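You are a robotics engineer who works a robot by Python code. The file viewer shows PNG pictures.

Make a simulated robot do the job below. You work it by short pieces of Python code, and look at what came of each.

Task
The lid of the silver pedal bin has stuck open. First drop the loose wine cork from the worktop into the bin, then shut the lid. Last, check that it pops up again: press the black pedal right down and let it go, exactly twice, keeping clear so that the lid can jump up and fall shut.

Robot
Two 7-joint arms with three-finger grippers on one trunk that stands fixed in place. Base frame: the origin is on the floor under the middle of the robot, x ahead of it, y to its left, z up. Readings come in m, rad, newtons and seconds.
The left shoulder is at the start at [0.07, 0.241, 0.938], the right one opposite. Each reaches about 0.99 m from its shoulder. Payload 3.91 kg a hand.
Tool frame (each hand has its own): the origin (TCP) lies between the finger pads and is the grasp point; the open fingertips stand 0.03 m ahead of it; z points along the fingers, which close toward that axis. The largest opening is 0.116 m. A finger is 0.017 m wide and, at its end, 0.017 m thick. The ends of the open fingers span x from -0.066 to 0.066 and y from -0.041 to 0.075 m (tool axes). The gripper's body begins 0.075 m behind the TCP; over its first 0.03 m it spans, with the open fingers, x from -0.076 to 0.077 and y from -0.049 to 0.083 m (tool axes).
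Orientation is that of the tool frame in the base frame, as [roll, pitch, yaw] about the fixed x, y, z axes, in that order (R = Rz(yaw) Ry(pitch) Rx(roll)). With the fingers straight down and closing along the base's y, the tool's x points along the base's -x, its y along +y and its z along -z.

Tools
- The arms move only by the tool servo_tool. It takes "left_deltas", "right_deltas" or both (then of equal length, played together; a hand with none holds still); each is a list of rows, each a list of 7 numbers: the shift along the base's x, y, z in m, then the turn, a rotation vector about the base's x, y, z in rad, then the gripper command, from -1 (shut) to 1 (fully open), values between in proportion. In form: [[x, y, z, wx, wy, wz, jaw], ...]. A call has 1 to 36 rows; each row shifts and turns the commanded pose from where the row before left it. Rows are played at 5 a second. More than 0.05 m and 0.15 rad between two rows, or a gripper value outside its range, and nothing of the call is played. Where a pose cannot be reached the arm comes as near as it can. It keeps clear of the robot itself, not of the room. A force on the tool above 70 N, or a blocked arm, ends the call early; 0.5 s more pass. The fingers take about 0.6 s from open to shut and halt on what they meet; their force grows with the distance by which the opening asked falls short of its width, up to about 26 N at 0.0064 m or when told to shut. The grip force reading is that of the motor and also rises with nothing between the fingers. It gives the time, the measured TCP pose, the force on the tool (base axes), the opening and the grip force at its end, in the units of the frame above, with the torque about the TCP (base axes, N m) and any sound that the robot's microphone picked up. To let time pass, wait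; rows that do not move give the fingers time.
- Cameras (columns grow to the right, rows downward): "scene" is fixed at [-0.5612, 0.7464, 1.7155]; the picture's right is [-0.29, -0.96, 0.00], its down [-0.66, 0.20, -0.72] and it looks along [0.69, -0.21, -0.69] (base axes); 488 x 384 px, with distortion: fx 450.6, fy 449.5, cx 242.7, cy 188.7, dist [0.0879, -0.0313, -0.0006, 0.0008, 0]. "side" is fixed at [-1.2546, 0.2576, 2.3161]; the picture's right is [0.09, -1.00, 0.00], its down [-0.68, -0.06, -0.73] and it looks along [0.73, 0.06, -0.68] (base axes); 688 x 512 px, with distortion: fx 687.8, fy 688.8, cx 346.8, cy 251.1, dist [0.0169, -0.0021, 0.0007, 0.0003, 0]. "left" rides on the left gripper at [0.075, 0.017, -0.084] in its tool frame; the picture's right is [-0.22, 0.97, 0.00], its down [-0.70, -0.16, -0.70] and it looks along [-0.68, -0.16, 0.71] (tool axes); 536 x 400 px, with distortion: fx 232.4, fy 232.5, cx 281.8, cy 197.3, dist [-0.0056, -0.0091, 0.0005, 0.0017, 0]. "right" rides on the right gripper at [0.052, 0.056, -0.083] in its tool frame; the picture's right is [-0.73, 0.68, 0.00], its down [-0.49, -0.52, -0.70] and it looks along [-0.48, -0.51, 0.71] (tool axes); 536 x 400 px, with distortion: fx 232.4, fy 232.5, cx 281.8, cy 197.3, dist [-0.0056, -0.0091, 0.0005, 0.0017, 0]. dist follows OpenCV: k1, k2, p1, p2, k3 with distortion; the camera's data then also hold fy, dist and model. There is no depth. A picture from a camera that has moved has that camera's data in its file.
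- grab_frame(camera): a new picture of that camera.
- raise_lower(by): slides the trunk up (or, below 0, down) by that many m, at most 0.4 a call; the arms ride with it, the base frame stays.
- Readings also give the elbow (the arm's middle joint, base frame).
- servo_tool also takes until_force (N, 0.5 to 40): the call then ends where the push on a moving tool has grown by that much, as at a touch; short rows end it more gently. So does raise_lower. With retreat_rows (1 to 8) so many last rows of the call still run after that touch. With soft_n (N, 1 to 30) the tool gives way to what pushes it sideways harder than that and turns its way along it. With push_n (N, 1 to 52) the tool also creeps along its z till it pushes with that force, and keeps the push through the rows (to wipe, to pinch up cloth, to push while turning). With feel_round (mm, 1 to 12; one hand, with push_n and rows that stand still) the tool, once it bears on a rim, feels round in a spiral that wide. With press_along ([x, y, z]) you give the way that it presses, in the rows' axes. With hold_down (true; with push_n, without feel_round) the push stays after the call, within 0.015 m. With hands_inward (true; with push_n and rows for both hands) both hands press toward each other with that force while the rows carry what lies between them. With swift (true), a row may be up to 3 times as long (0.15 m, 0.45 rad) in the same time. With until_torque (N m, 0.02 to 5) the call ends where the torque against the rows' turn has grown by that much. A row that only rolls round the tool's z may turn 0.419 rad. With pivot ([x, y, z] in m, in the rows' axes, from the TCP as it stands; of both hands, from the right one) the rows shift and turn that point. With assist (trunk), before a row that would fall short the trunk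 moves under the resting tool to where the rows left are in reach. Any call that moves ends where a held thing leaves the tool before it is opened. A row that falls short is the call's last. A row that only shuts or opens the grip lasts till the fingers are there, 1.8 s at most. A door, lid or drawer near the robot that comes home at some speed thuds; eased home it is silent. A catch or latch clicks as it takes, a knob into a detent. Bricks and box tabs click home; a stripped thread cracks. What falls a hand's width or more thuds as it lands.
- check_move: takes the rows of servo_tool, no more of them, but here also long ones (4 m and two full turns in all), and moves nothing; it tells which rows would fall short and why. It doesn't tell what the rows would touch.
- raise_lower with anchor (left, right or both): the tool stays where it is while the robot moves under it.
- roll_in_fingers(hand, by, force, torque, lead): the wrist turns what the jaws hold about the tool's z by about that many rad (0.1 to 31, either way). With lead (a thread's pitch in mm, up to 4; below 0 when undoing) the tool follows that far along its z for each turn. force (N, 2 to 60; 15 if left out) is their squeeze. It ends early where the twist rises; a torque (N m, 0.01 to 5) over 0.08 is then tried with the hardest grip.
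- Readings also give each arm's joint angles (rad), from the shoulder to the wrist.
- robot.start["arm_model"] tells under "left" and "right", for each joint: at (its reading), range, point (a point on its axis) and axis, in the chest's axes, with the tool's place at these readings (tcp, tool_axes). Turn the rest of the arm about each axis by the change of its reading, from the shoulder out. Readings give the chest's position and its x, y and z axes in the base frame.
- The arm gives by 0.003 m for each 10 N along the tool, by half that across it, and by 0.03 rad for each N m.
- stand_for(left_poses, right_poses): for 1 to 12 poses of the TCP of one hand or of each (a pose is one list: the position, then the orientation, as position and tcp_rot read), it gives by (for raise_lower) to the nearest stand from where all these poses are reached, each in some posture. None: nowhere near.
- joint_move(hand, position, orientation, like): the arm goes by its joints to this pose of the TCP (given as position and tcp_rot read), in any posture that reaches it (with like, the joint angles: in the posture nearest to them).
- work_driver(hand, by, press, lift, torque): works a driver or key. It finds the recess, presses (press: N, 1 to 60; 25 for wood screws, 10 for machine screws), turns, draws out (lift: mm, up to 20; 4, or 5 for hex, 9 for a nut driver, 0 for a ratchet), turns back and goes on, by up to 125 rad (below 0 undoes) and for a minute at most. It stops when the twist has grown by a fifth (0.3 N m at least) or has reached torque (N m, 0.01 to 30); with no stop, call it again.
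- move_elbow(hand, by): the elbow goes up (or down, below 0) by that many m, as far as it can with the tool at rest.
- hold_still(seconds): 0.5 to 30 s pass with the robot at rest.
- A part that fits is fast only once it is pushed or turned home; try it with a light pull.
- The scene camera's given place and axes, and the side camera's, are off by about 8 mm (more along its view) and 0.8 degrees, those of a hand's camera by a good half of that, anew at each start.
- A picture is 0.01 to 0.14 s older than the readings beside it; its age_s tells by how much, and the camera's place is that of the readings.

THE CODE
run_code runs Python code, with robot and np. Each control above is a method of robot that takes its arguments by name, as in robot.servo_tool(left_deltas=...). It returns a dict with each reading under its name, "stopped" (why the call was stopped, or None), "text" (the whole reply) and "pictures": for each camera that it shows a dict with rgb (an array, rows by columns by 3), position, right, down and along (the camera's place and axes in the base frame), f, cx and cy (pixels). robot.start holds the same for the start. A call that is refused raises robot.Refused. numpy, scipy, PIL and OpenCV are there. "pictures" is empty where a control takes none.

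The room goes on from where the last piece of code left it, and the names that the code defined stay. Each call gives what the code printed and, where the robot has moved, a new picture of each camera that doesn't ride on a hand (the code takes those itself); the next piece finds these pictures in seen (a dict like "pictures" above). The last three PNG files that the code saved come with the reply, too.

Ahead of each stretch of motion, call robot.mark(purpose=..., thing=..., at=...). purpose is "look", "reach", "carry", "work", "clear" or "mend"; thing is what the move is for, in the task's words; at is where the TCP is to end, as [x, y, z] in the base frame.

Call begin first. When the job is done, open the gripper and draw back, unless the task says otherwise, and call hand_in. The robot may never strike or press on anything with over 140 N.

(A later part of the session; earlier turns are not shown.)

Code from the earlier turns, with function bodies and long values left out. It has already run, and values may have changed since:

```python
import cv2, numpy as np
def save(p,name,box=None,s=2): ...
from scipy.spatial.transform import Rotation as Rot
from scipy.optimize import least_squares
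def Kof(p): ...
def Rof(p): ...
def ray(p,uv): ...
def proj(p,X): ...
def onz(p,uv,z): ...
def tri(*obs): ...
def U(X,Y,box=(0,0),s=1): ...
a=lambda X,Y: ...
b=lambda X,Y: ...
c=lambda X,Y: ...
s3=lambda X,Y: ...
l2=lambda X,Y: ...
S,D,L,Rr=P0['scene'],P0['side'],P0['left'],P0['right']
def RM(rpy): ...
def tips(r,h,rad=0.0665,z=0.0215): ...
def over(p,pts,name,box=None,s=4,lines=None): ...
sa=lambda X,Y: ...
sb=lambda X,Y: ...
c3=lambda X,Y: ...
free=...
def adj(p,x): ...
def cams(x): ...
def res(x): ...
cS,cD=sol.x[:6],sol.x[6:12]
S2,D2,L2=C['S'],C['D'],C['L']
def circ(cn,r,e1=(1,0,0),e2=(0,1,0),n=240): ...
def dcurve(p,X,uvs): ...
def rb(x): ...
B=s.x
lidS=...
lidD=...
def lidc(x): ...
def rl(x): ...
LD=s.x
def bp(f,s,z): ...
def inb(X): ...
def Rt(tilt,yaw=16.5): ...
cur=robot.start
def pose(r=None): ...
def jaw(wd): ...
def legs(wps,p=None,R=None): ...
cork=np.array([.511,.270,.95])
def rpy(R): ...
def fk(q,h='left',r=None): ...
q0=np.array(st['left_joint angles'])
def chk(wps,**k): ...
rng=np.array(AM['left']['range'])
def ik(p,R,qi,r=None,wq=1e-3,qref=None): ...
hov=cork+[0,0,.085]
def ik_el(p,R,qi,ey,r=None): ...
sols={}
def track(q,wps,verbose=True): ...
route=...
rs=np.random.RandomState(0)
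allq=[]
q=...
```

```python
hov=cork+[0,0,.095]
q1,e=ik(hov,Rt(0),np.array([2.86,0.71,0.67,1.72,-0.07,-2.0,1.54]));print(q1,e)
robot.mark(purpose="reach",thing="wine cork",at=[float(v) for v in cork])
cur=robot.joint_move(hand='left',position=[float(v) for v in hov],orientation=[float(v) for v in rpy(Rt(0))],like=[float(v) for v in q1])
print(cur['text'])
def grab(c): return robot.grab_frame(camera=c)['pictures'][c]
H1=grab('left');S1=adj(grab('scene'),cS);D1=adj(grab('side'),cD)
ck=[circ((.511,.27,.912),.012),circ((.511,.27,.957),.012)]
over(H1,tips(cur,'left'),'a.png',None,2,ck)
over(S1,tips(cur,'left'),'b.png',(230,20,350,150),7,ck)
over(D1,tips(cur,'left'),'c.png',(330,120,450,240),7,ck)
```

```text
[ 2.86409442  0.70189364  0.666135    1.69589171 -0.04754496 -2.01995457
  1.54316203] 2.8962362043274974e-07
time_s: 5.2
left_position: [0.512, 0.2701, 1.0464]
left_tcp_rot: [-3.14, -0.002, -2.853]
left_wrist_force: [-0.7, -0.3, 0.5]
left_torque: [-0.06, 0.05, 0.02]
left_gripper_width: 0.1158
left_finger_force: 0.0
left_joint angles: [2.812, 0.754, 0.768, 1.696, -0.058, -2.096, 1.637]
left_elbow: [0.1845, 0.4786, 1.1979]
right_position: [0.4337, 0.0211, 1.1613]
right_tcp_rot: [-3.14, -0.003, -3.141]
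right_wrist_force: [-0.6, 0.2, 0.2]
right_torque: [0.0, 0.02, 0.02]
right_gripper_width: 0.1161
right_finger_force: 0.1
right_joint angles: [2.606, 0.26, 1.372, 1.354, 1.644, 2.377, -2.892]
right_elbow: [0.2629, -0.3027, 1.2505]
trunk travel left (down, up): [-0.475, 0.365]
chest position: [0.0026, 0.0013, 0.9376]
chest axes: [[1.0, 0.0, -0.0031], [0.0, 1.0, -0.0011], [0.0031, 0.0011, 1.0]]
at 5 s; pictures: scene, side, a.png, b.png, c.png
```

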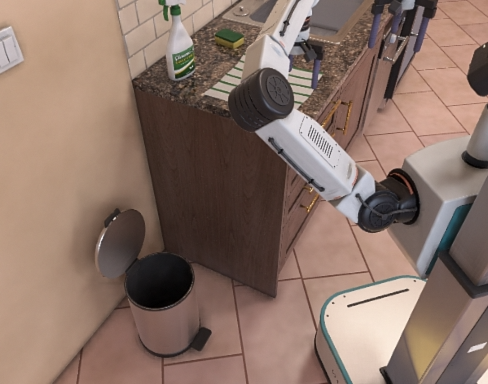

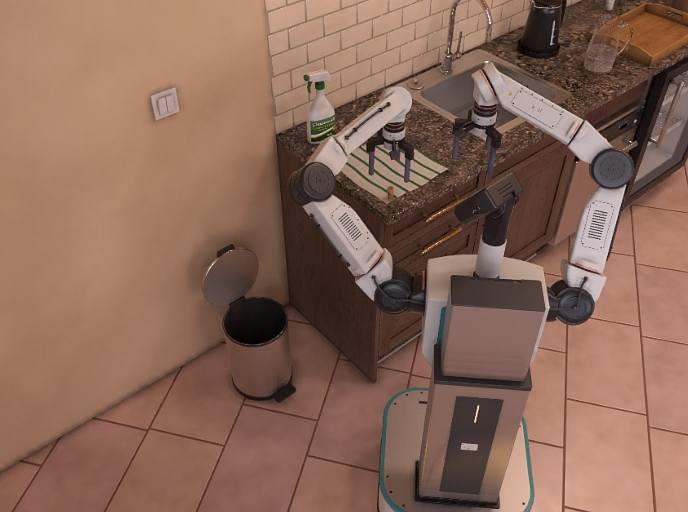

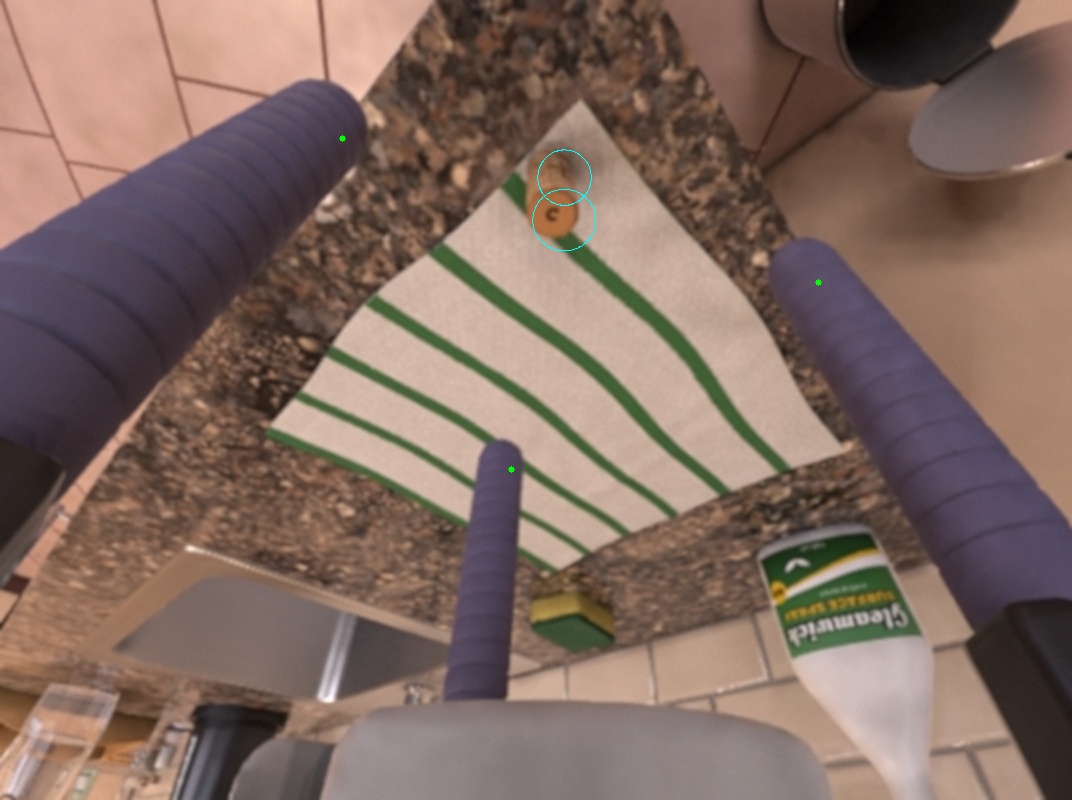

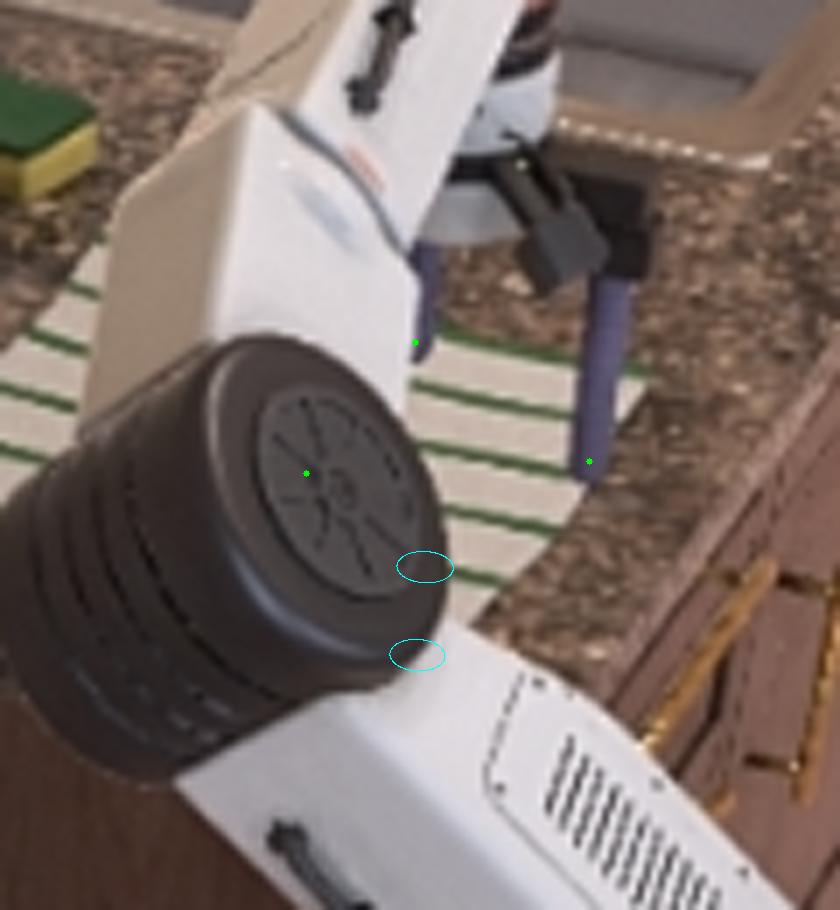

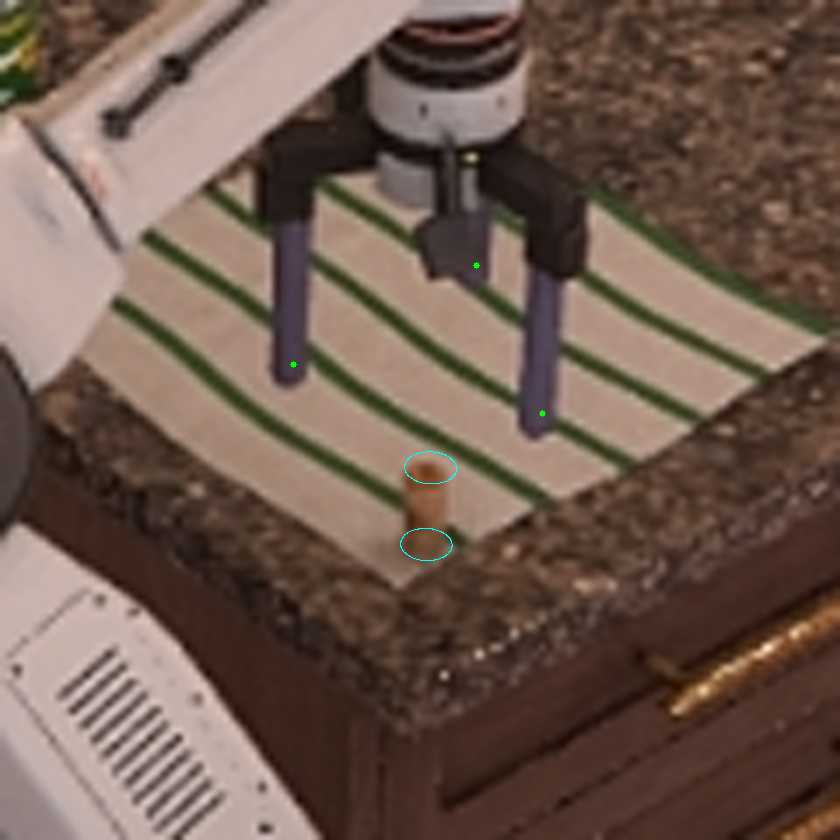

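```python
def hadj(p,x):
    R=Rof(p).T;return adj(p,np.r_[R@x[:3],R@x[3:]])
d7=lambda X,Y:U(X,Y,(330,120),7)
tipsH=[l2(808,278),l2(500,461),l2(320,128)];T1=tips(cur,'left')
free2={'cl0':{'S':sa(752,597),'D':d7(400,587),'H':l2(582,99)},
'cl1':{'S':sa(312,473),'D':c(385,360),'L':l2(558,350),'H':l2(846,455)},
'cl2':{'S':sa(525,268),'D':c(706,200),'L':l2(460,484),'H':l2(553,574)},
'cl3':{'D':c(1000,386),'L':l2(236,412),'H':l2(266,435)},
'ck':{'S':sa(751,506),'D':d7(427,474),'H':l2(553,214)},
'wc':{'S':a(510,358),'D':b(628,440),'L':l2(650,162)}}
k2=list(free2)
def cams2(x): return {'S':S2,'D':D2,'L':hadj(L,x[:6]),'H':hadj(H1,x[:6])}
def res2(x):
    C=cams2(x);r=list(((proj(C['H'],T1)-np.array(tipsH))/1.5).ravel())
    for i,n in enumerate(k2):
        for k,uv in free2[n].items(): r+=list((proj(C[k],x[6+3*i:9+3*i])[0]-uv)/(.7 if k in'SD' else 1))
    return np.r_[r,x[:3]/.005,x[3:6]/.008]
C=cams2(np.zeros(6))
s=least_squares(res2,np.r_[np.zeros(6),np.ravel([tri(*[(C[k],uv) for k,uv in free2[n].items()])[0] for n in k2])],loss='soft_l1')
cH=s.x[:6];print(s.cost,cH.round(4),s.fun[:6].round(1))
for i,n in enumerate(k2): print(n,s.x[6+3*i:9+3*i].round(4))
ckt=s.x[6+12:6+15]
g=np.array([ckt[0],ckt[1],.947])
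for nm,wp in{'A':[(g,Rt(0),0),(g+[0,0,.05],Rt(0),0),([.45,.43,.99],Rt(10),0),([.42,.58,.93],Rt(18),0),(bp(.03,0,.75),Rt(18),0),(bp(.01,0,.6),Rt(15),0),(bp(.01,0,.36),Rt(15),0)]}.items(): print(nm,chk(wp))
```

```text
8.779596457565608 [ 0.0029  0.0003  0.0018 -0.0042  0.006  -0.0009] [-0.2 -0.1  0.   1.9 -0.   0. ]
cl0 [0.4818 0.2794 0.9109]
cl1 [0.6961 0.4987 0.91  ]
cl2 [0.9155 0.2882 0.9097]
cl3 [0.6982 0.0746 0.9138]
ck [0.5114 0.27   0.9542]
wc [0.8365 0.7064 0.0088]
A every row is in reach
at 5 s; pictures: scene, side
```

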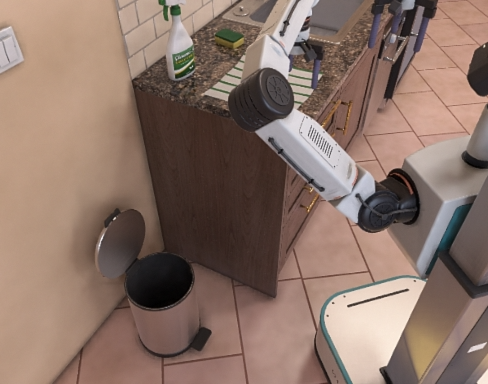

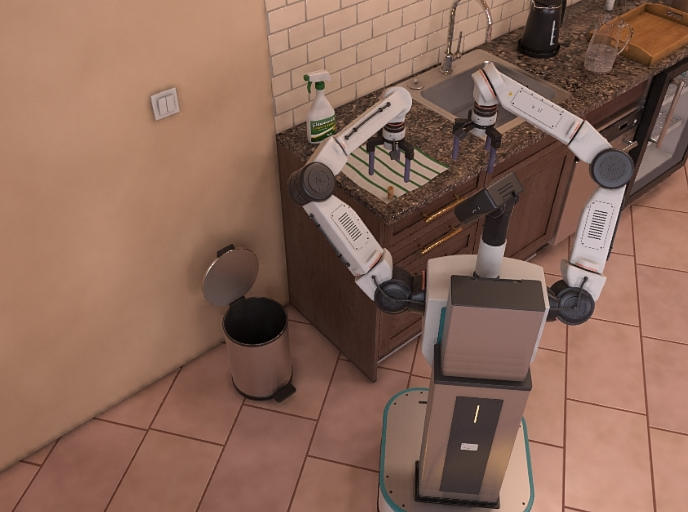

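```python
from scipy.interpolate import PchipInterpolator
def flow(wps,j0,step=.04,rstep=.11,ramp=2.0,p=None,R=None,n=None):
    if p is None:p,R=pose()
    Ps=np.array([p]+[np.array(x[0],float) for x in wps]);Vs=np.array([np.zeros(3)]+[Rot.from_matrix(x[1]@R.T).as_rotvec() for x in wps]);Js=np.array([j0]+[x[2] for x in wps])
    seg=np.maximum(np.maximum(np.linalg.norm(np.diff(Ps,axis=0),axis=1)/step,np.linalg.norm(np.diff(Vs,axis=0),axis=1)/rstep),1e-3)
    s=np.r_[0,np.cumsum(seg)];F=PchipInterpolator(s,np.c_[Ps,Vs])
    n=n or int(np.ceil(s[-1]+ramp))
    while True:
        k=np.arange(n)+.5;v=np.minimum(1,np.minimum(k,n-k)/ramp);t=np.r_[0,np.cumsum(v)]/v.sum()*s[-1]
        Y=F(t);J=np.interp(t,s,Js)
        rows=legs([(y[:3],Rot.from_rotvec(y[3:]).as_matrix()@R,j) for y,j in zip(Y[1:],J[1:])],p,R)
        A=np.array(rows)
        if np.linalg.norm(A[:,:3],axis=1).max()<.049 and np.linalg.norm(A[:,3:6],axis=1).max()<.145: return rows
        n+=1
def still(j,n=1): return [[0.,0,0,0,0,0,float(j)]]*n
def go(rows,**k):
    global cur
    cur=robot.servo_tool(left_deltas=rows,**k)
    print('t',cur['time_s'],'stop',cur['stopped'],'p',cur['left_position'],inb(cur['left_position']),'F',cur['left_wrist_force'],'w',cur['left_gripper_width'],cur['left_finger_force'],'q',cur['left_joint angles'],'el',cur['left_elbow'])
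    for ln in cur['text'].split('\n'):
        if not ln.startswith(('left_','right_','time_s','trunk','chest')): print('  |',ln)
    return cur
g=np.array([.511,.270,.948])
rows=flow([(g,Rt(0),jaw(.042))],1,step=.025)
go(rows+still(jaw(.028))+still(-1,2))
H=hadj(grab('left'),cH);save(H,'a.png');save(grab('side'),'c.png',(330,120,450,240),7)
```

```text
t 7.5 stop None p [0.5107, 0.2696, 0.9457] [0.3024 0.3891 0.9457] F [0.2, -0.5, 0.2] w 0.0189 25.2 q [2.693, 0.88, 0.785, 1.895, -0.314, -1.901, 1.635] el [0.2007, 0.5127, 1.1557]
  | left joints allow a turn about the tool's z of: [5.585, -1.745]
at 8 s; pictures: scene, side, a.png, c.png
```

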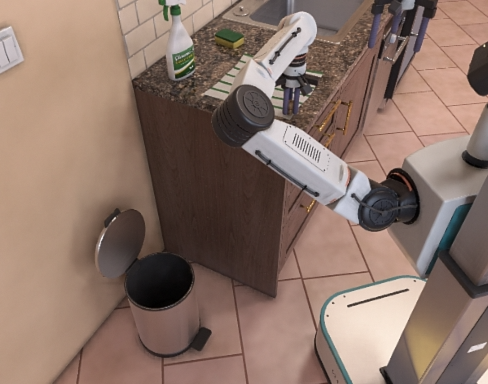

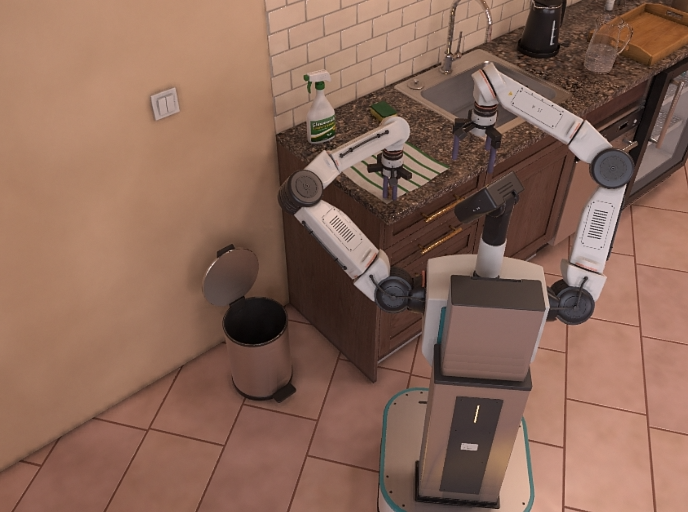

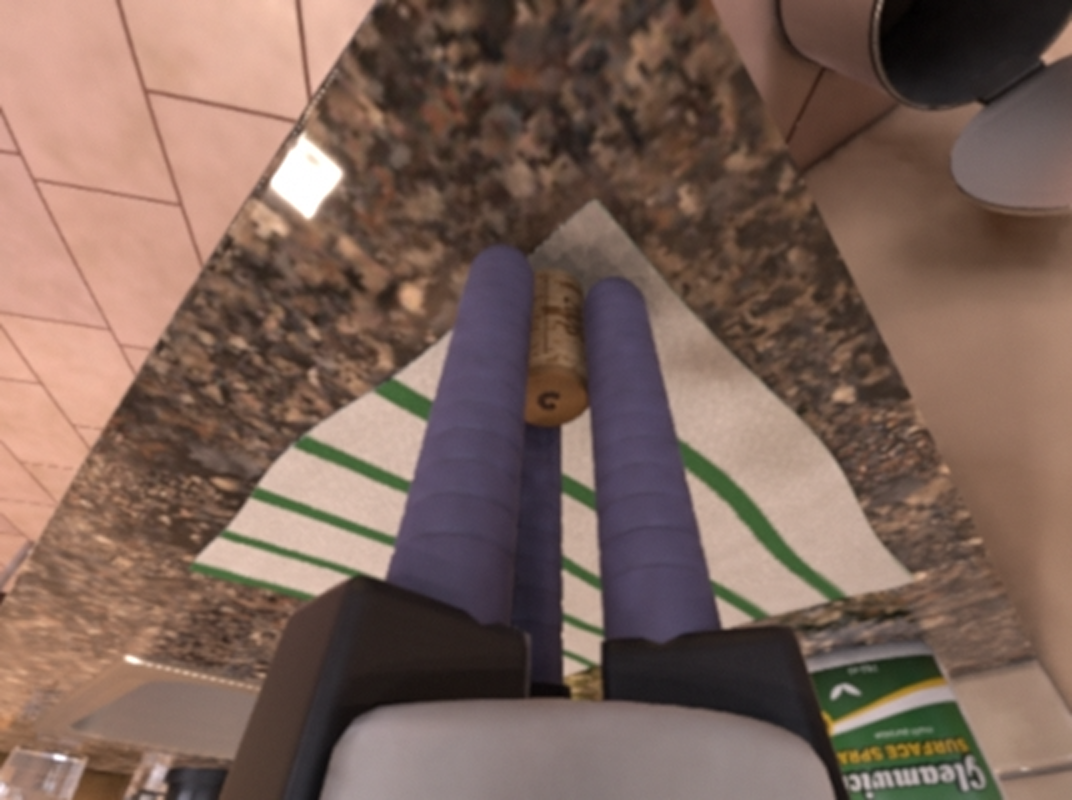

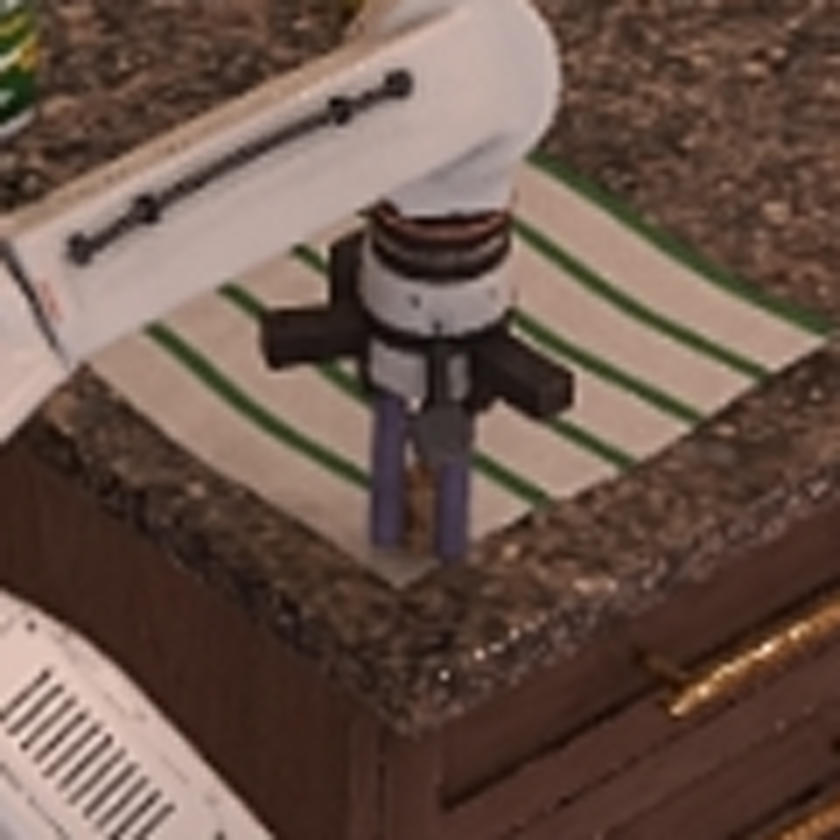

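```python
drop=bp(.01,0,.34)
robot.mark(purpose="carry",thing="wine cork into the pedal bin",at=[float(v) for v in drop])
rows=flow([(g+[0,0,.04],Rt(0),-1),([.49,.33,1.005],Rt(4),-1),([.45,.45,.99],Rt(10),-1),([.415,.59,.92],Rt(17),-1),(bp(.03,0,.76),Rt(18),-1),(bp(.01,0,.60),Rt(18),-1)],-1,step=.042)
ck_=robot.check_move(left_deltas=rows)['text'];print(len(rows),ck_)
if 'every row' in ck_:
    go(rows)
    H2=hadj(grab('left'),cH)
    over(H2,None,'a.png',None,2,[circ(B[:3],B[3]),lidc(LD)[0]])
```

```text
21 left hand would fall short: row 9, 10, 11 (row 9: joint 1, 6 at its end (1 is at the shoulder); short by 0.026 m and 0.017 rad; another posture of the arm reaches the last pose; with assist the robot looks for a place from which the rows are in reach)
at 8 s; pictures: scene, side
```

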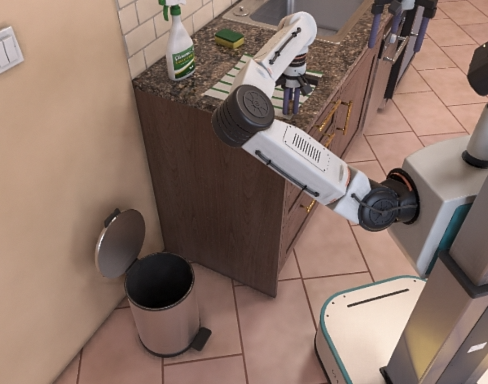

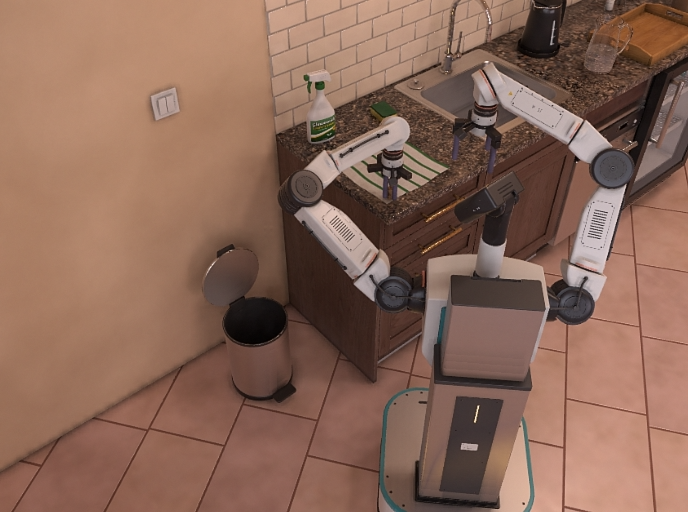

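```python
cands={
'a':[(g+[0,0,.035],Rt(0),-1),([.49,.33,.995],Rt(7),-1),([.46,.44,.97],Rt(17),-1),([.44,.57,.88],Rt(22),-1),(bp(.04,0.02,.73),Rt(20),-1),(bp(.01,0,.60),Rt(18),-1)],
'b':[(g+[0,0,.035],Rt(0),-1),([.49,.33,.995],Rt(10),-1),([.47,.44,.97],Rt(22),-1),([.45,.57,.87],Rt(26),-1),(bp(.04,0.02,.72),Rt(22),-1),(bp(.01,0,.60),Rt(18),-1)]}
RW={}
for k,wp in cands.items():
    RW[k]=flow(wp,-1,step=.042);print(k,len(RW[k]),robot.check_move(left_deltas=RW[k])['text'])
    q=np.array(cur['left_joint angles']);p,R=pose()
    for r in RW[k]:
        p=p+r[:3];R=Rot.from_rotvec(r[3:6]).as_matrix()@R;q,e=ik(p,R,q);print('  ',p.round(3),'side',round((p[1]-p[0]+.14)/2**.5,3),q.round(2),round(e,4))
```

```text
a 20 every row is in reach
   [0.511 0.27  0.959] side -0.072 [ 2.7   0.87  0.79  1.87 -0.29 -1.92  1.63] 0.0
   [0.511 0.27  0.984] side -0.071 [ 2.73  0.84  0.79  1.82 -0.23 -1.97  1.64] 0.0
   [0.498 0.305 0.993] side -0.038 [ 2.81  0.91  0.75  1.87 -0.28 -2.03  1.65] 0.0
   [0.485 0.347 0.994] side 0.002 [ 2.89  1.01  0.71  1.93 -0.35 -2.1   1.67] 0.0
   [0.473 0.386 0.987] side 0.037 [ 2.96  1.13  0.68  1.99 -0.43 -2.18  1.69] 0.0
   [0.464 0.424 0.976] side 0.071 [ 2.96  1.28  0.72  2.04 -0.48 -2.33  1.75] 0.0
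   [0.456 0.459 0.962] side 0.101 [ 2.96  1.41  0.74  2.07 -0.52 -2.46  1.78] 0.0
   [0.451 0.493 0.942] side 0.129 [ 2.96  1.54  0.75  2.09 -0.56 -2.57  1.79] 0.0
   [0.446 0.526 0.917] side 0.155 [ 2.95  1.67  0.77  2.1  -0.63 -2.66  1.76] 0.0
   [0.442 0.557 0.891] side 0.18 [ 2.95  1.79  0.77  2.1  -0.71 -2.72  1.7 ] 0.0
   [0.438 0.588 0.865] side 0.205 [ 2.96  1.9   0.77  2.08 -0.81 -2.74  1.6 ] 0.0
   [0.433 0.62  0.839] side 0.231 [ 2.96  1.99  0.78  2.04 -0.94 -2.71  1.45] 0.0
   [0.429 0.651 0.811] side 0.256 [ 2.96  2.07  0.79  1.98 -1.09 -2.64  1.28] 0.0
   [0.426 0.68  0.782] side 0.278 [ 2.96  2.13  0.8   1.93 -1.24 -2.55  1.1 ] 0.0
   [0.424 0.703 0.751] side 0.296 [ 2.96  2.18  0.8   1.87 -1.37 -2.45  0.94] 0.0
   [0.424 0.719 0.718] side 0.308 [ 2.96  2.23  0.78  1.82 -1.49 -2.35  0.81] 0.0
   [0.425 0.733 0.681] side 0.317 [ 2.96  2.27  0.76  1.76 -1.61 -2.24  0.69] 0.0
   [0.427 0.743 0.642] side 0.323 [ 2.96  2.3   0.73  1.7  -1.71 -2.12  0.59] 0.0
   [0.429 0.748 0.611] side 0.325 [ 2.96  2.32  0.69  1.65 -1.78 -2.03  0.52] 0.0
   [0.43 0.75 0.6 ] side 0.325 [ 2.96  2.33  0.68  1.63 -1.8  -2.    0.5 ] 0.0
b 20 every row is in reach
   [0.511 0.27  0.959] side -0.072 [ 2.7   0.87  0.79  1.87 -0.29 -1.92  1.63] 0.0
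   [0.511 0.27  0.984] side -0.071 [ 2.73  0.84  0.79  1.82 -0.23 -1.97  1.64] 0.0
   [0.499 0.303 0.993] side -0.039 [ 2.81  0.91  0.76  1.89 -0.3  -2.02  1.66] 0.0
   [0.487 0.345 0.994] side -0.001 [ 2.9   1.01  0.72  1.96 -0.4  -2.09  1.68] 0.0
   [0.479 0.384 0.987] side 0.032 [ 2.96  1.12  0.68  2.02 -0.51 -2.15  1.7 ] 0.0
   [0.473 0.423 0.976] side 0.064 [ 2.96  1.26  0.71  2.07 -0.59 -2.28  1.73] 0.0
   [0.467 0.458 0.962] side 0.093 [ 2.96  1.39  0.73  2.1  -0.64 -2.39  1.74] 0.0
   [0.462 0.491 0.941] side 0.119 [ 2.96  1.53  0.73  2.12 -0.7  -2.48  1.73] 0.0
   [0.457 0.522 0.915] side 0.145 [ 2.95  1.66  0.74  2.14 -0.79 -2.55  1.69] 0.0
   [0.453 0.552 0.887] side 0.169 [ 2.95  1.79  0.74  2.14 -0.88 -2.59  1.61] 0.0
   [0.448 0.582 0.86 ] side 0.194 [ 2.96  1.91  0.74  2.12 -0.98 -2.62  1.51] 0.0
   [0.442 0.613 0.833] side 0.22 [ 2.96  2.02  0.76  2.09 -1.09 -2.61  1.38] 0.0
   [0.435 0.644 0.806] side 0.247 [ 2.96  2.11  0.78  2.04 -1.21 -2.57  1.22] 0.0
   [0.429 0.673 0.778] side 0.271 [ 2.96  2.17  0.8   1.98 -1.33 -2.5   1.06] 0.0
   [0.425 0.698 0.748] side 0.292 [ 2.96  2.22  0.8   1.91 -1.45 -2.41  0.91] 0.0
   [0.424 0.716 0.715] side 0.306 [ 2.96  2.26  0.79  1.85 -1.55 -2.32  0.78] 0.0
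   [0.424 0.73  0.68 ] side 0.315 [ 2.96  2.3   0.77  1.79 -1.65 -2.22  0.67] 0.0
   [0.426 0.742 0.641] side 0.322 [ 2.96  2.32  0.73  1.71 -1.73 -2.12  0.58] 0.0
   [0.429 0.748 0.61 ] side 0.325 [ 2.96  2.33  0.7   1.65 -1.78 -2.03  0.52] 0.0
   [0.43 0.75 0.6 ] side 0.325 [ 2.95  2.33  0.68  1.63 -1.8  -2.    0.5 ] 0.0
at 8 s; pictures: scene, side
```

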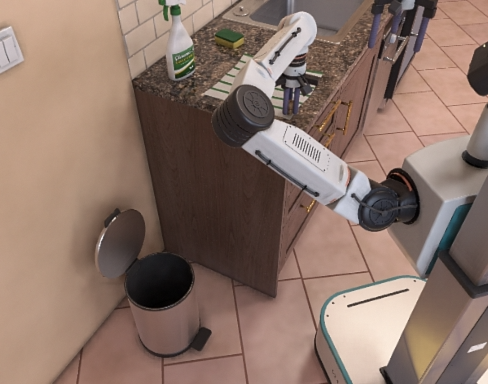

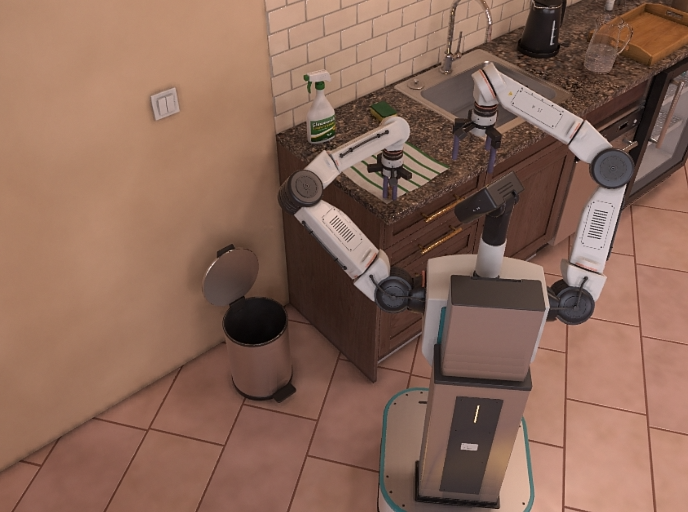

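```python
go(RW['a'])
H2=hadj(grab('left'),cH)
over(H2,None,'a.png',None,2,[circ(B[:3],B[3]),lidc(LD)[0]])
```

```text
t 12.7 stop None p [0.4291, 0.7484, 0.6012] [1.130e-02 3.000e-04 6.012e-01] F [-0.6, -0.2, 0.0] w 0.0189 26.3 q [2.594, 2.073, 0.691, 1.655, -1.653, -1.691, 0.567] el [0.0086, 0.5774, 0.7873]
  | left joints allow a turn about the tool's z of: [3.491, -2.443]
at 13 s; pictures: scene, side, a.png
```

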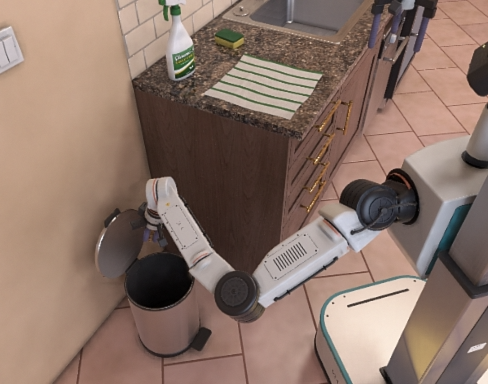

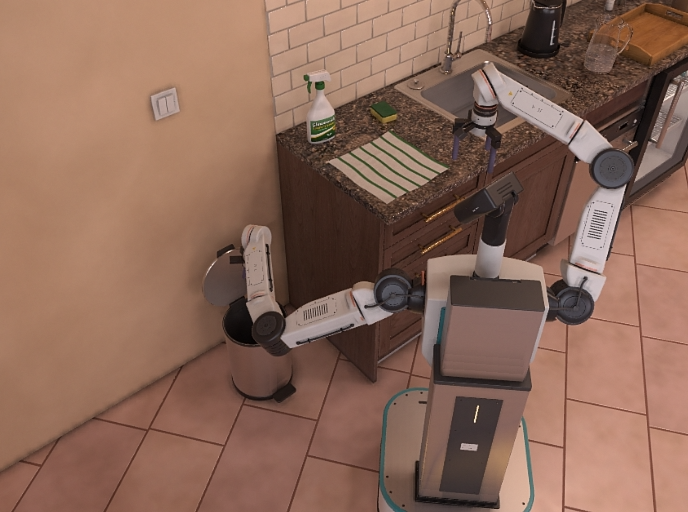

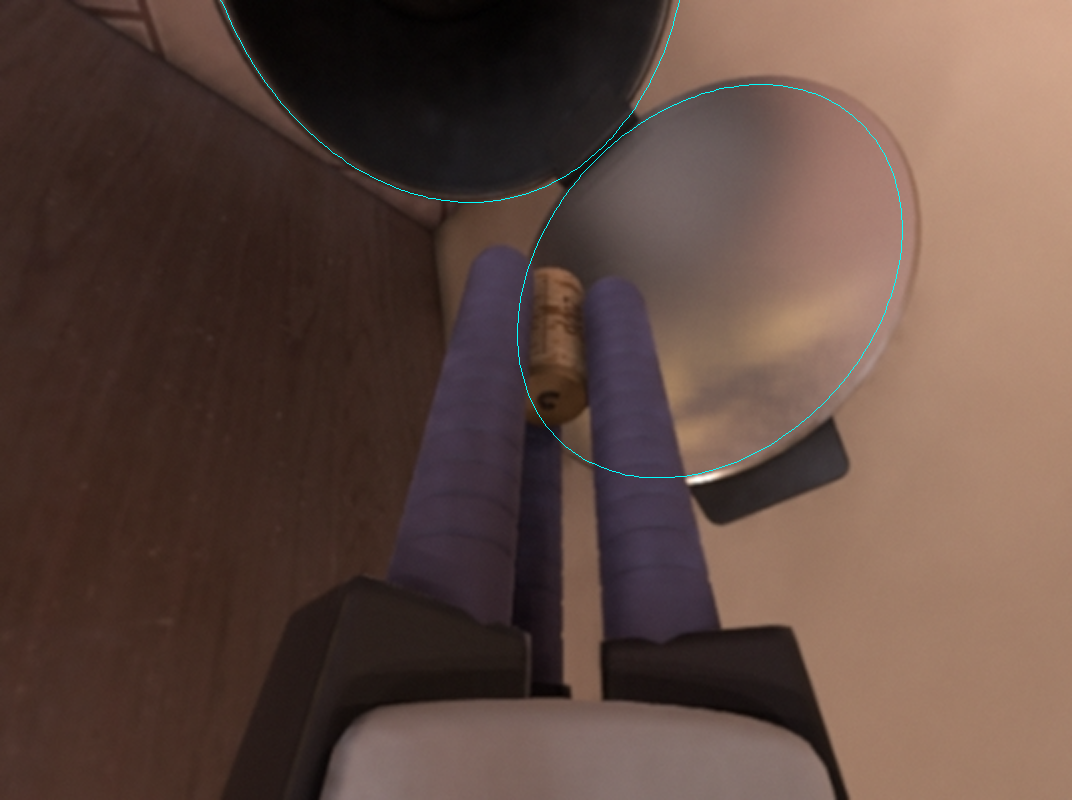

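```python
cur=robot.raise_lower(by=-.25);print(cur['text'])
H3=hadj(grab('left'),cH)
over(H3,None,'a.png',None,2,[circ(B[:3],B[3]),lidc(LD)[0]])
```

```text
time_s: 16.4
left_position: [0.4276, 0.7477, 0.3519]
left_tcp_rot: [2.977, 0.274, -2.882]
left_wrist_force: [-0.1, 0.1, 0.3]
left_torque: [0.0, 0.0, -0.04]
left_gripper_width: 0.0189
left_finger_force: 25.6
left_joint angles: [2.576, 2.063, 0.698, 1.655, -1.644, -1.682, 0.567]
left_elbow: [0.0061, 0.5737, 0.5437]
right_position: [0.4337, 0.0201, 0.91]
right_tcp_rot: [-3.14, -0.003, -3.141]
right_wrist_force: [-0.5, 0.7, -0.3]
right_torque: [-0.01, 0.0, 0.01]
right_gripper_width: 0.1161
right_finger_force: 0.1
right_joint angles: [2.604, 0.264, 1.372, 1.358, 1.641, 2.377, -2.892]
right_elbow: [0.2666, -0.3045, 0.9976]
trunk travel left (down, up): [-0.225, 0.615]
chest position: [0.0022, 0.002, 0.6867]
chest axes: [[1.0, 0.0, -0.0024], [0.0, 1.0, -0.0024], [0.0024, 0.0024, 1.0]]
at 16 s; pictures: scene, side, a.png
```

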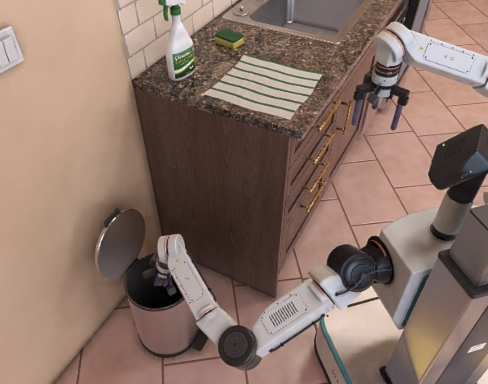

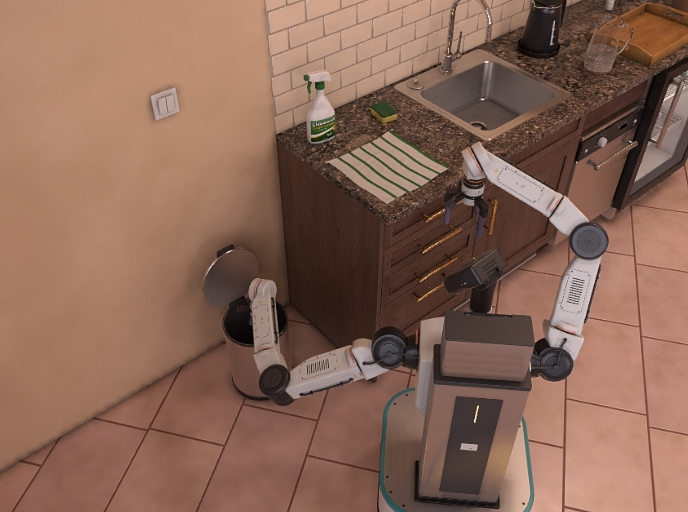

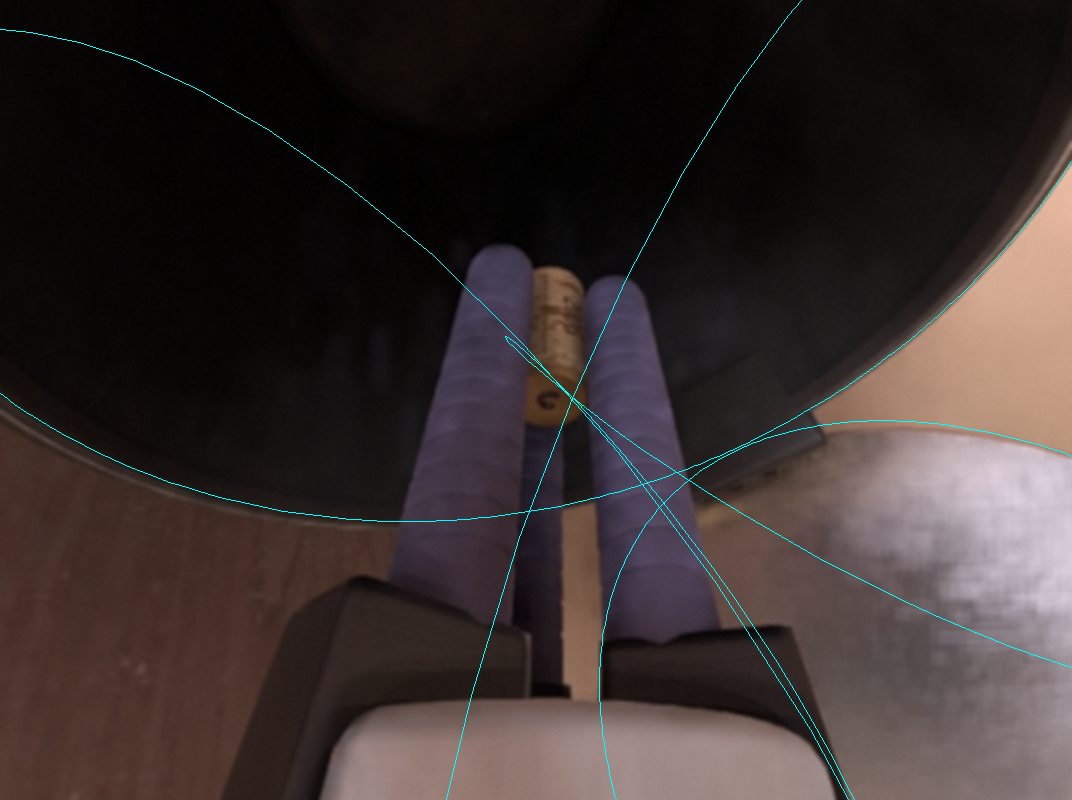

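```python
robot.mark(purpose="clear",thing="wine cork",at=cur['left_position'])
go(still(jaw(.055),3))
H4=hadj(grab('left'),cH)
def gam(im,g=.5): return (255*(im/255.)**g).astype(np.uint8)
save(gam(H4['rgb']),'a.png')
print('tab',[inb(tri((S2,free[k][1]['S']),(D2,free[k][1]['D']),(H2,l2(*uv)))[0]) for k,uv in(('tab1',(853,472)),('tab2',(716,528)))])
lidH=[l2(*q) for q in[(640,115),(700,85),(770,76),(850,98),(900,160),(916,240),(895,325),(835,410),(760,458),(700,478),(535,243)]]
def rl2(x):
    X=lidc(x)[0];return dcurve(S2,X,lidS)+dcurve(D2,X,lidD)+dcurve(H2,X,lidH)
s=least_squares(rl2,LD);print(s.x,inb(s.x[:3]),np.degrees(s.x[4:]),np.round(s.fun,1));LD2=s.x
```

```text
t 17.5 stop None p [0.4281, 0.7481, 0.3514] [ 1.220e-02 -2.000e-04  3.514e-01] F [0.8, -1.1, 0.2] w 0.0549 0.1 q [2.578, 2.061, 0.695, 1.649, -1.642, -1.681, 0.565] el [0.0073, 0.5737, 0.5424]
  | left joints allow a turn about the tool's z of: [3.491, -2.443]
  | heard: thud
tab [array([-0.1494, -0.0323,  0.6144]), array([-0.1494,  0.0348,  0.6138])]
[ 0.52788523  0.85156051  0.47112292  0.1231536  -2.31477164  1.66835198] [-0.1316  0.001   0.4711] [-132.62664541   95.5895271 ] [0.8 0.2 0.2 0.7 1.5 1.  0.1 0.4 0.2 0.3 0.6 0.5 0.3 0.5 0.2 0.2 0.1 0.5
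 0.1 0.3 0.3 0.2 0.1 0.4 0.6 0.8 0.2 0.3 1.  0.1 0.6 1.  0.8 0.5 0.2]
at 18 s; pictures: scene, side, a.png
```

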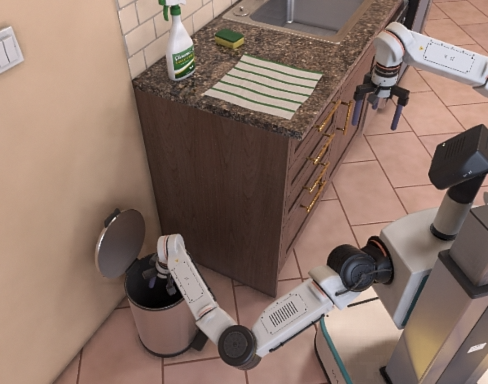

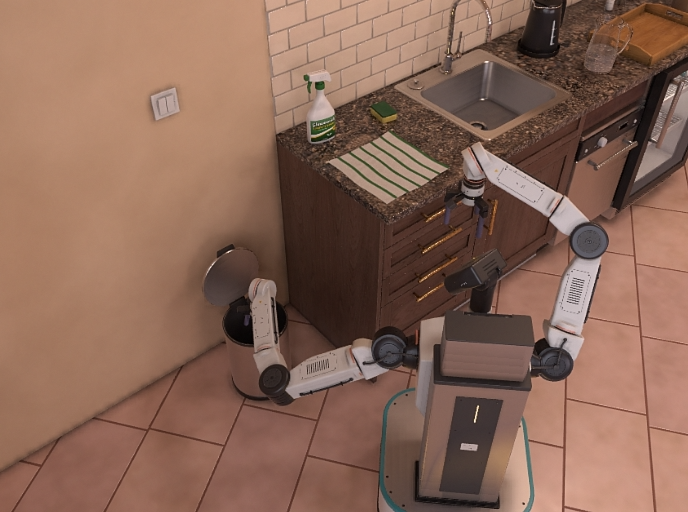

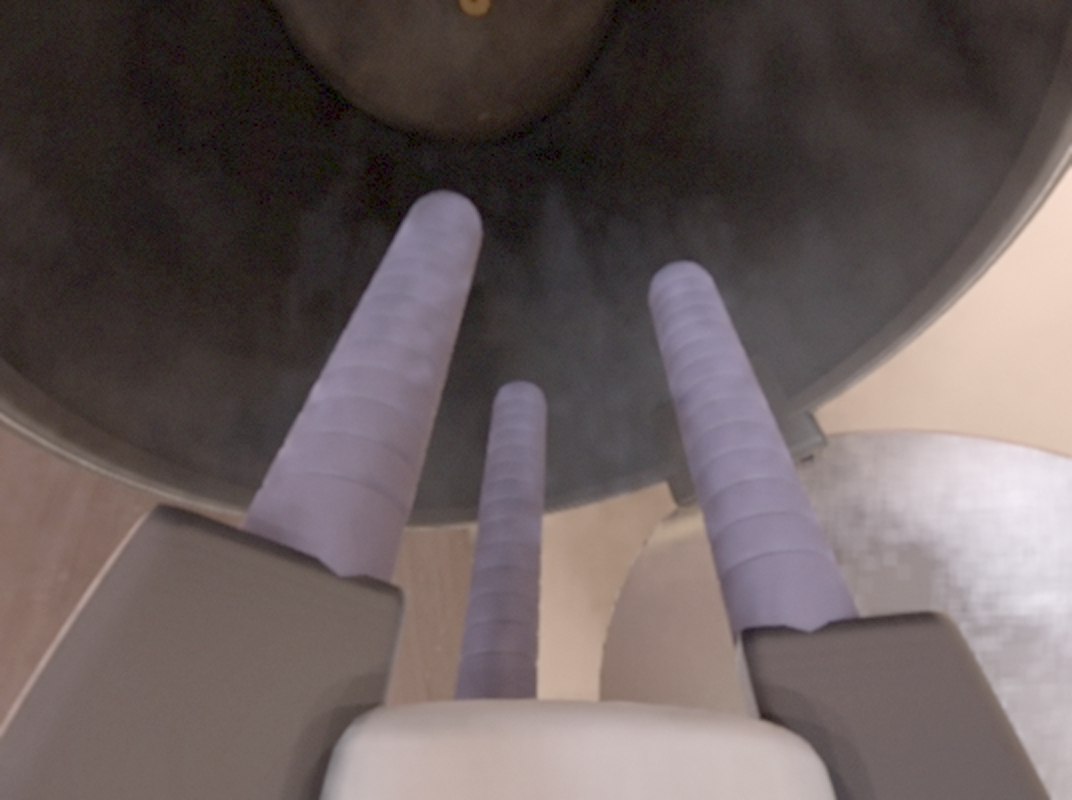

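```python
hook=bp(-.191,0,.612)
rows=flow([(bp(.008,0,.46),Rt(21),-.4),(bp(-.02,0,.60),Rt(26),-1),(bp(-.085,0,.675),Rt(29),-1),(bp(-.152,0,.672),Rt(30),-1),(hook,Rt(30),-1)],jaw(.055),step=.038,ramp=2.5)
p,R=pose()
for r in rows: p=p+r[:3];print(inb(p),end=' ')
t=robot.check_move(left_deltas=rows)['text'];print(len(rows),t)
print(chk([(hook,Rt(30),-1),(bp(-.07,0,.605),Rt(30),-1),(bp(.12,0,.52),Rt(22),-1),(bp(.22,0,.40),Rt(20),-1),(bp(.22,0,.25),Rt(28),-1),(bp(.17,0,.1),Rt(35),-1),(bp(.165,0,.03),Rt(35),-1)]))
if 'every row' in t:
    robot.mark(purpose="reach",thing="lid of the pedal bin",at=[float(v) for v in hook])
    go(rows)
    H5=hadj(grab('left'),cH);save(H5,'a.png');save(grab('scene'),'b.png',(80,150,240,340),6);save(grab('side'),'c.png',(185,190,325,380),6)
```

```text
[ 1.220e-02 -2.000e-04  3.586e-01] [ 1.180e-02 -2.000e-04  3.803e-01] [ 1.050e-02 -1.000e-04  4.163e-01] [ 0.0085 -0.      0.4521] [0.0054 0.     0.4883] [-1.000e-04  0.000e+00  5.251e-01] [-0.008  0.     0.561] [-0.0179  0.      0.5942] [-0.0332 -0.      0.628 ] [-0.0579 -0.      0.6611] [-0.0866 -0.      0.675 ] [-0.1241  0.      0.674 ] [-0.1567  0.      0.6707] [-0.1788  0.      0.6456] [-0.1885 -0.      0.6209] [-0.191  0.     0.612] 16 every row is in reach
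every row is in reach
t 21.7 stop None p [0.5692, 0.8961, 0.6114] [-1.923e-01  3.000e-04  6.114e-01] F [0.0, 0.5, -0.4] w 0.0088 26.4 q [2.293, 1.321, 0.913, 0.85, -1.218, -1.436, 0.197] el [0.1693, 0.5924, 0.7529]
  | left joints allow a turn about the tool's z of: [3.142, -2.793]
at 23 s; pictures: scene, side, a.png, b.png, c.png
```

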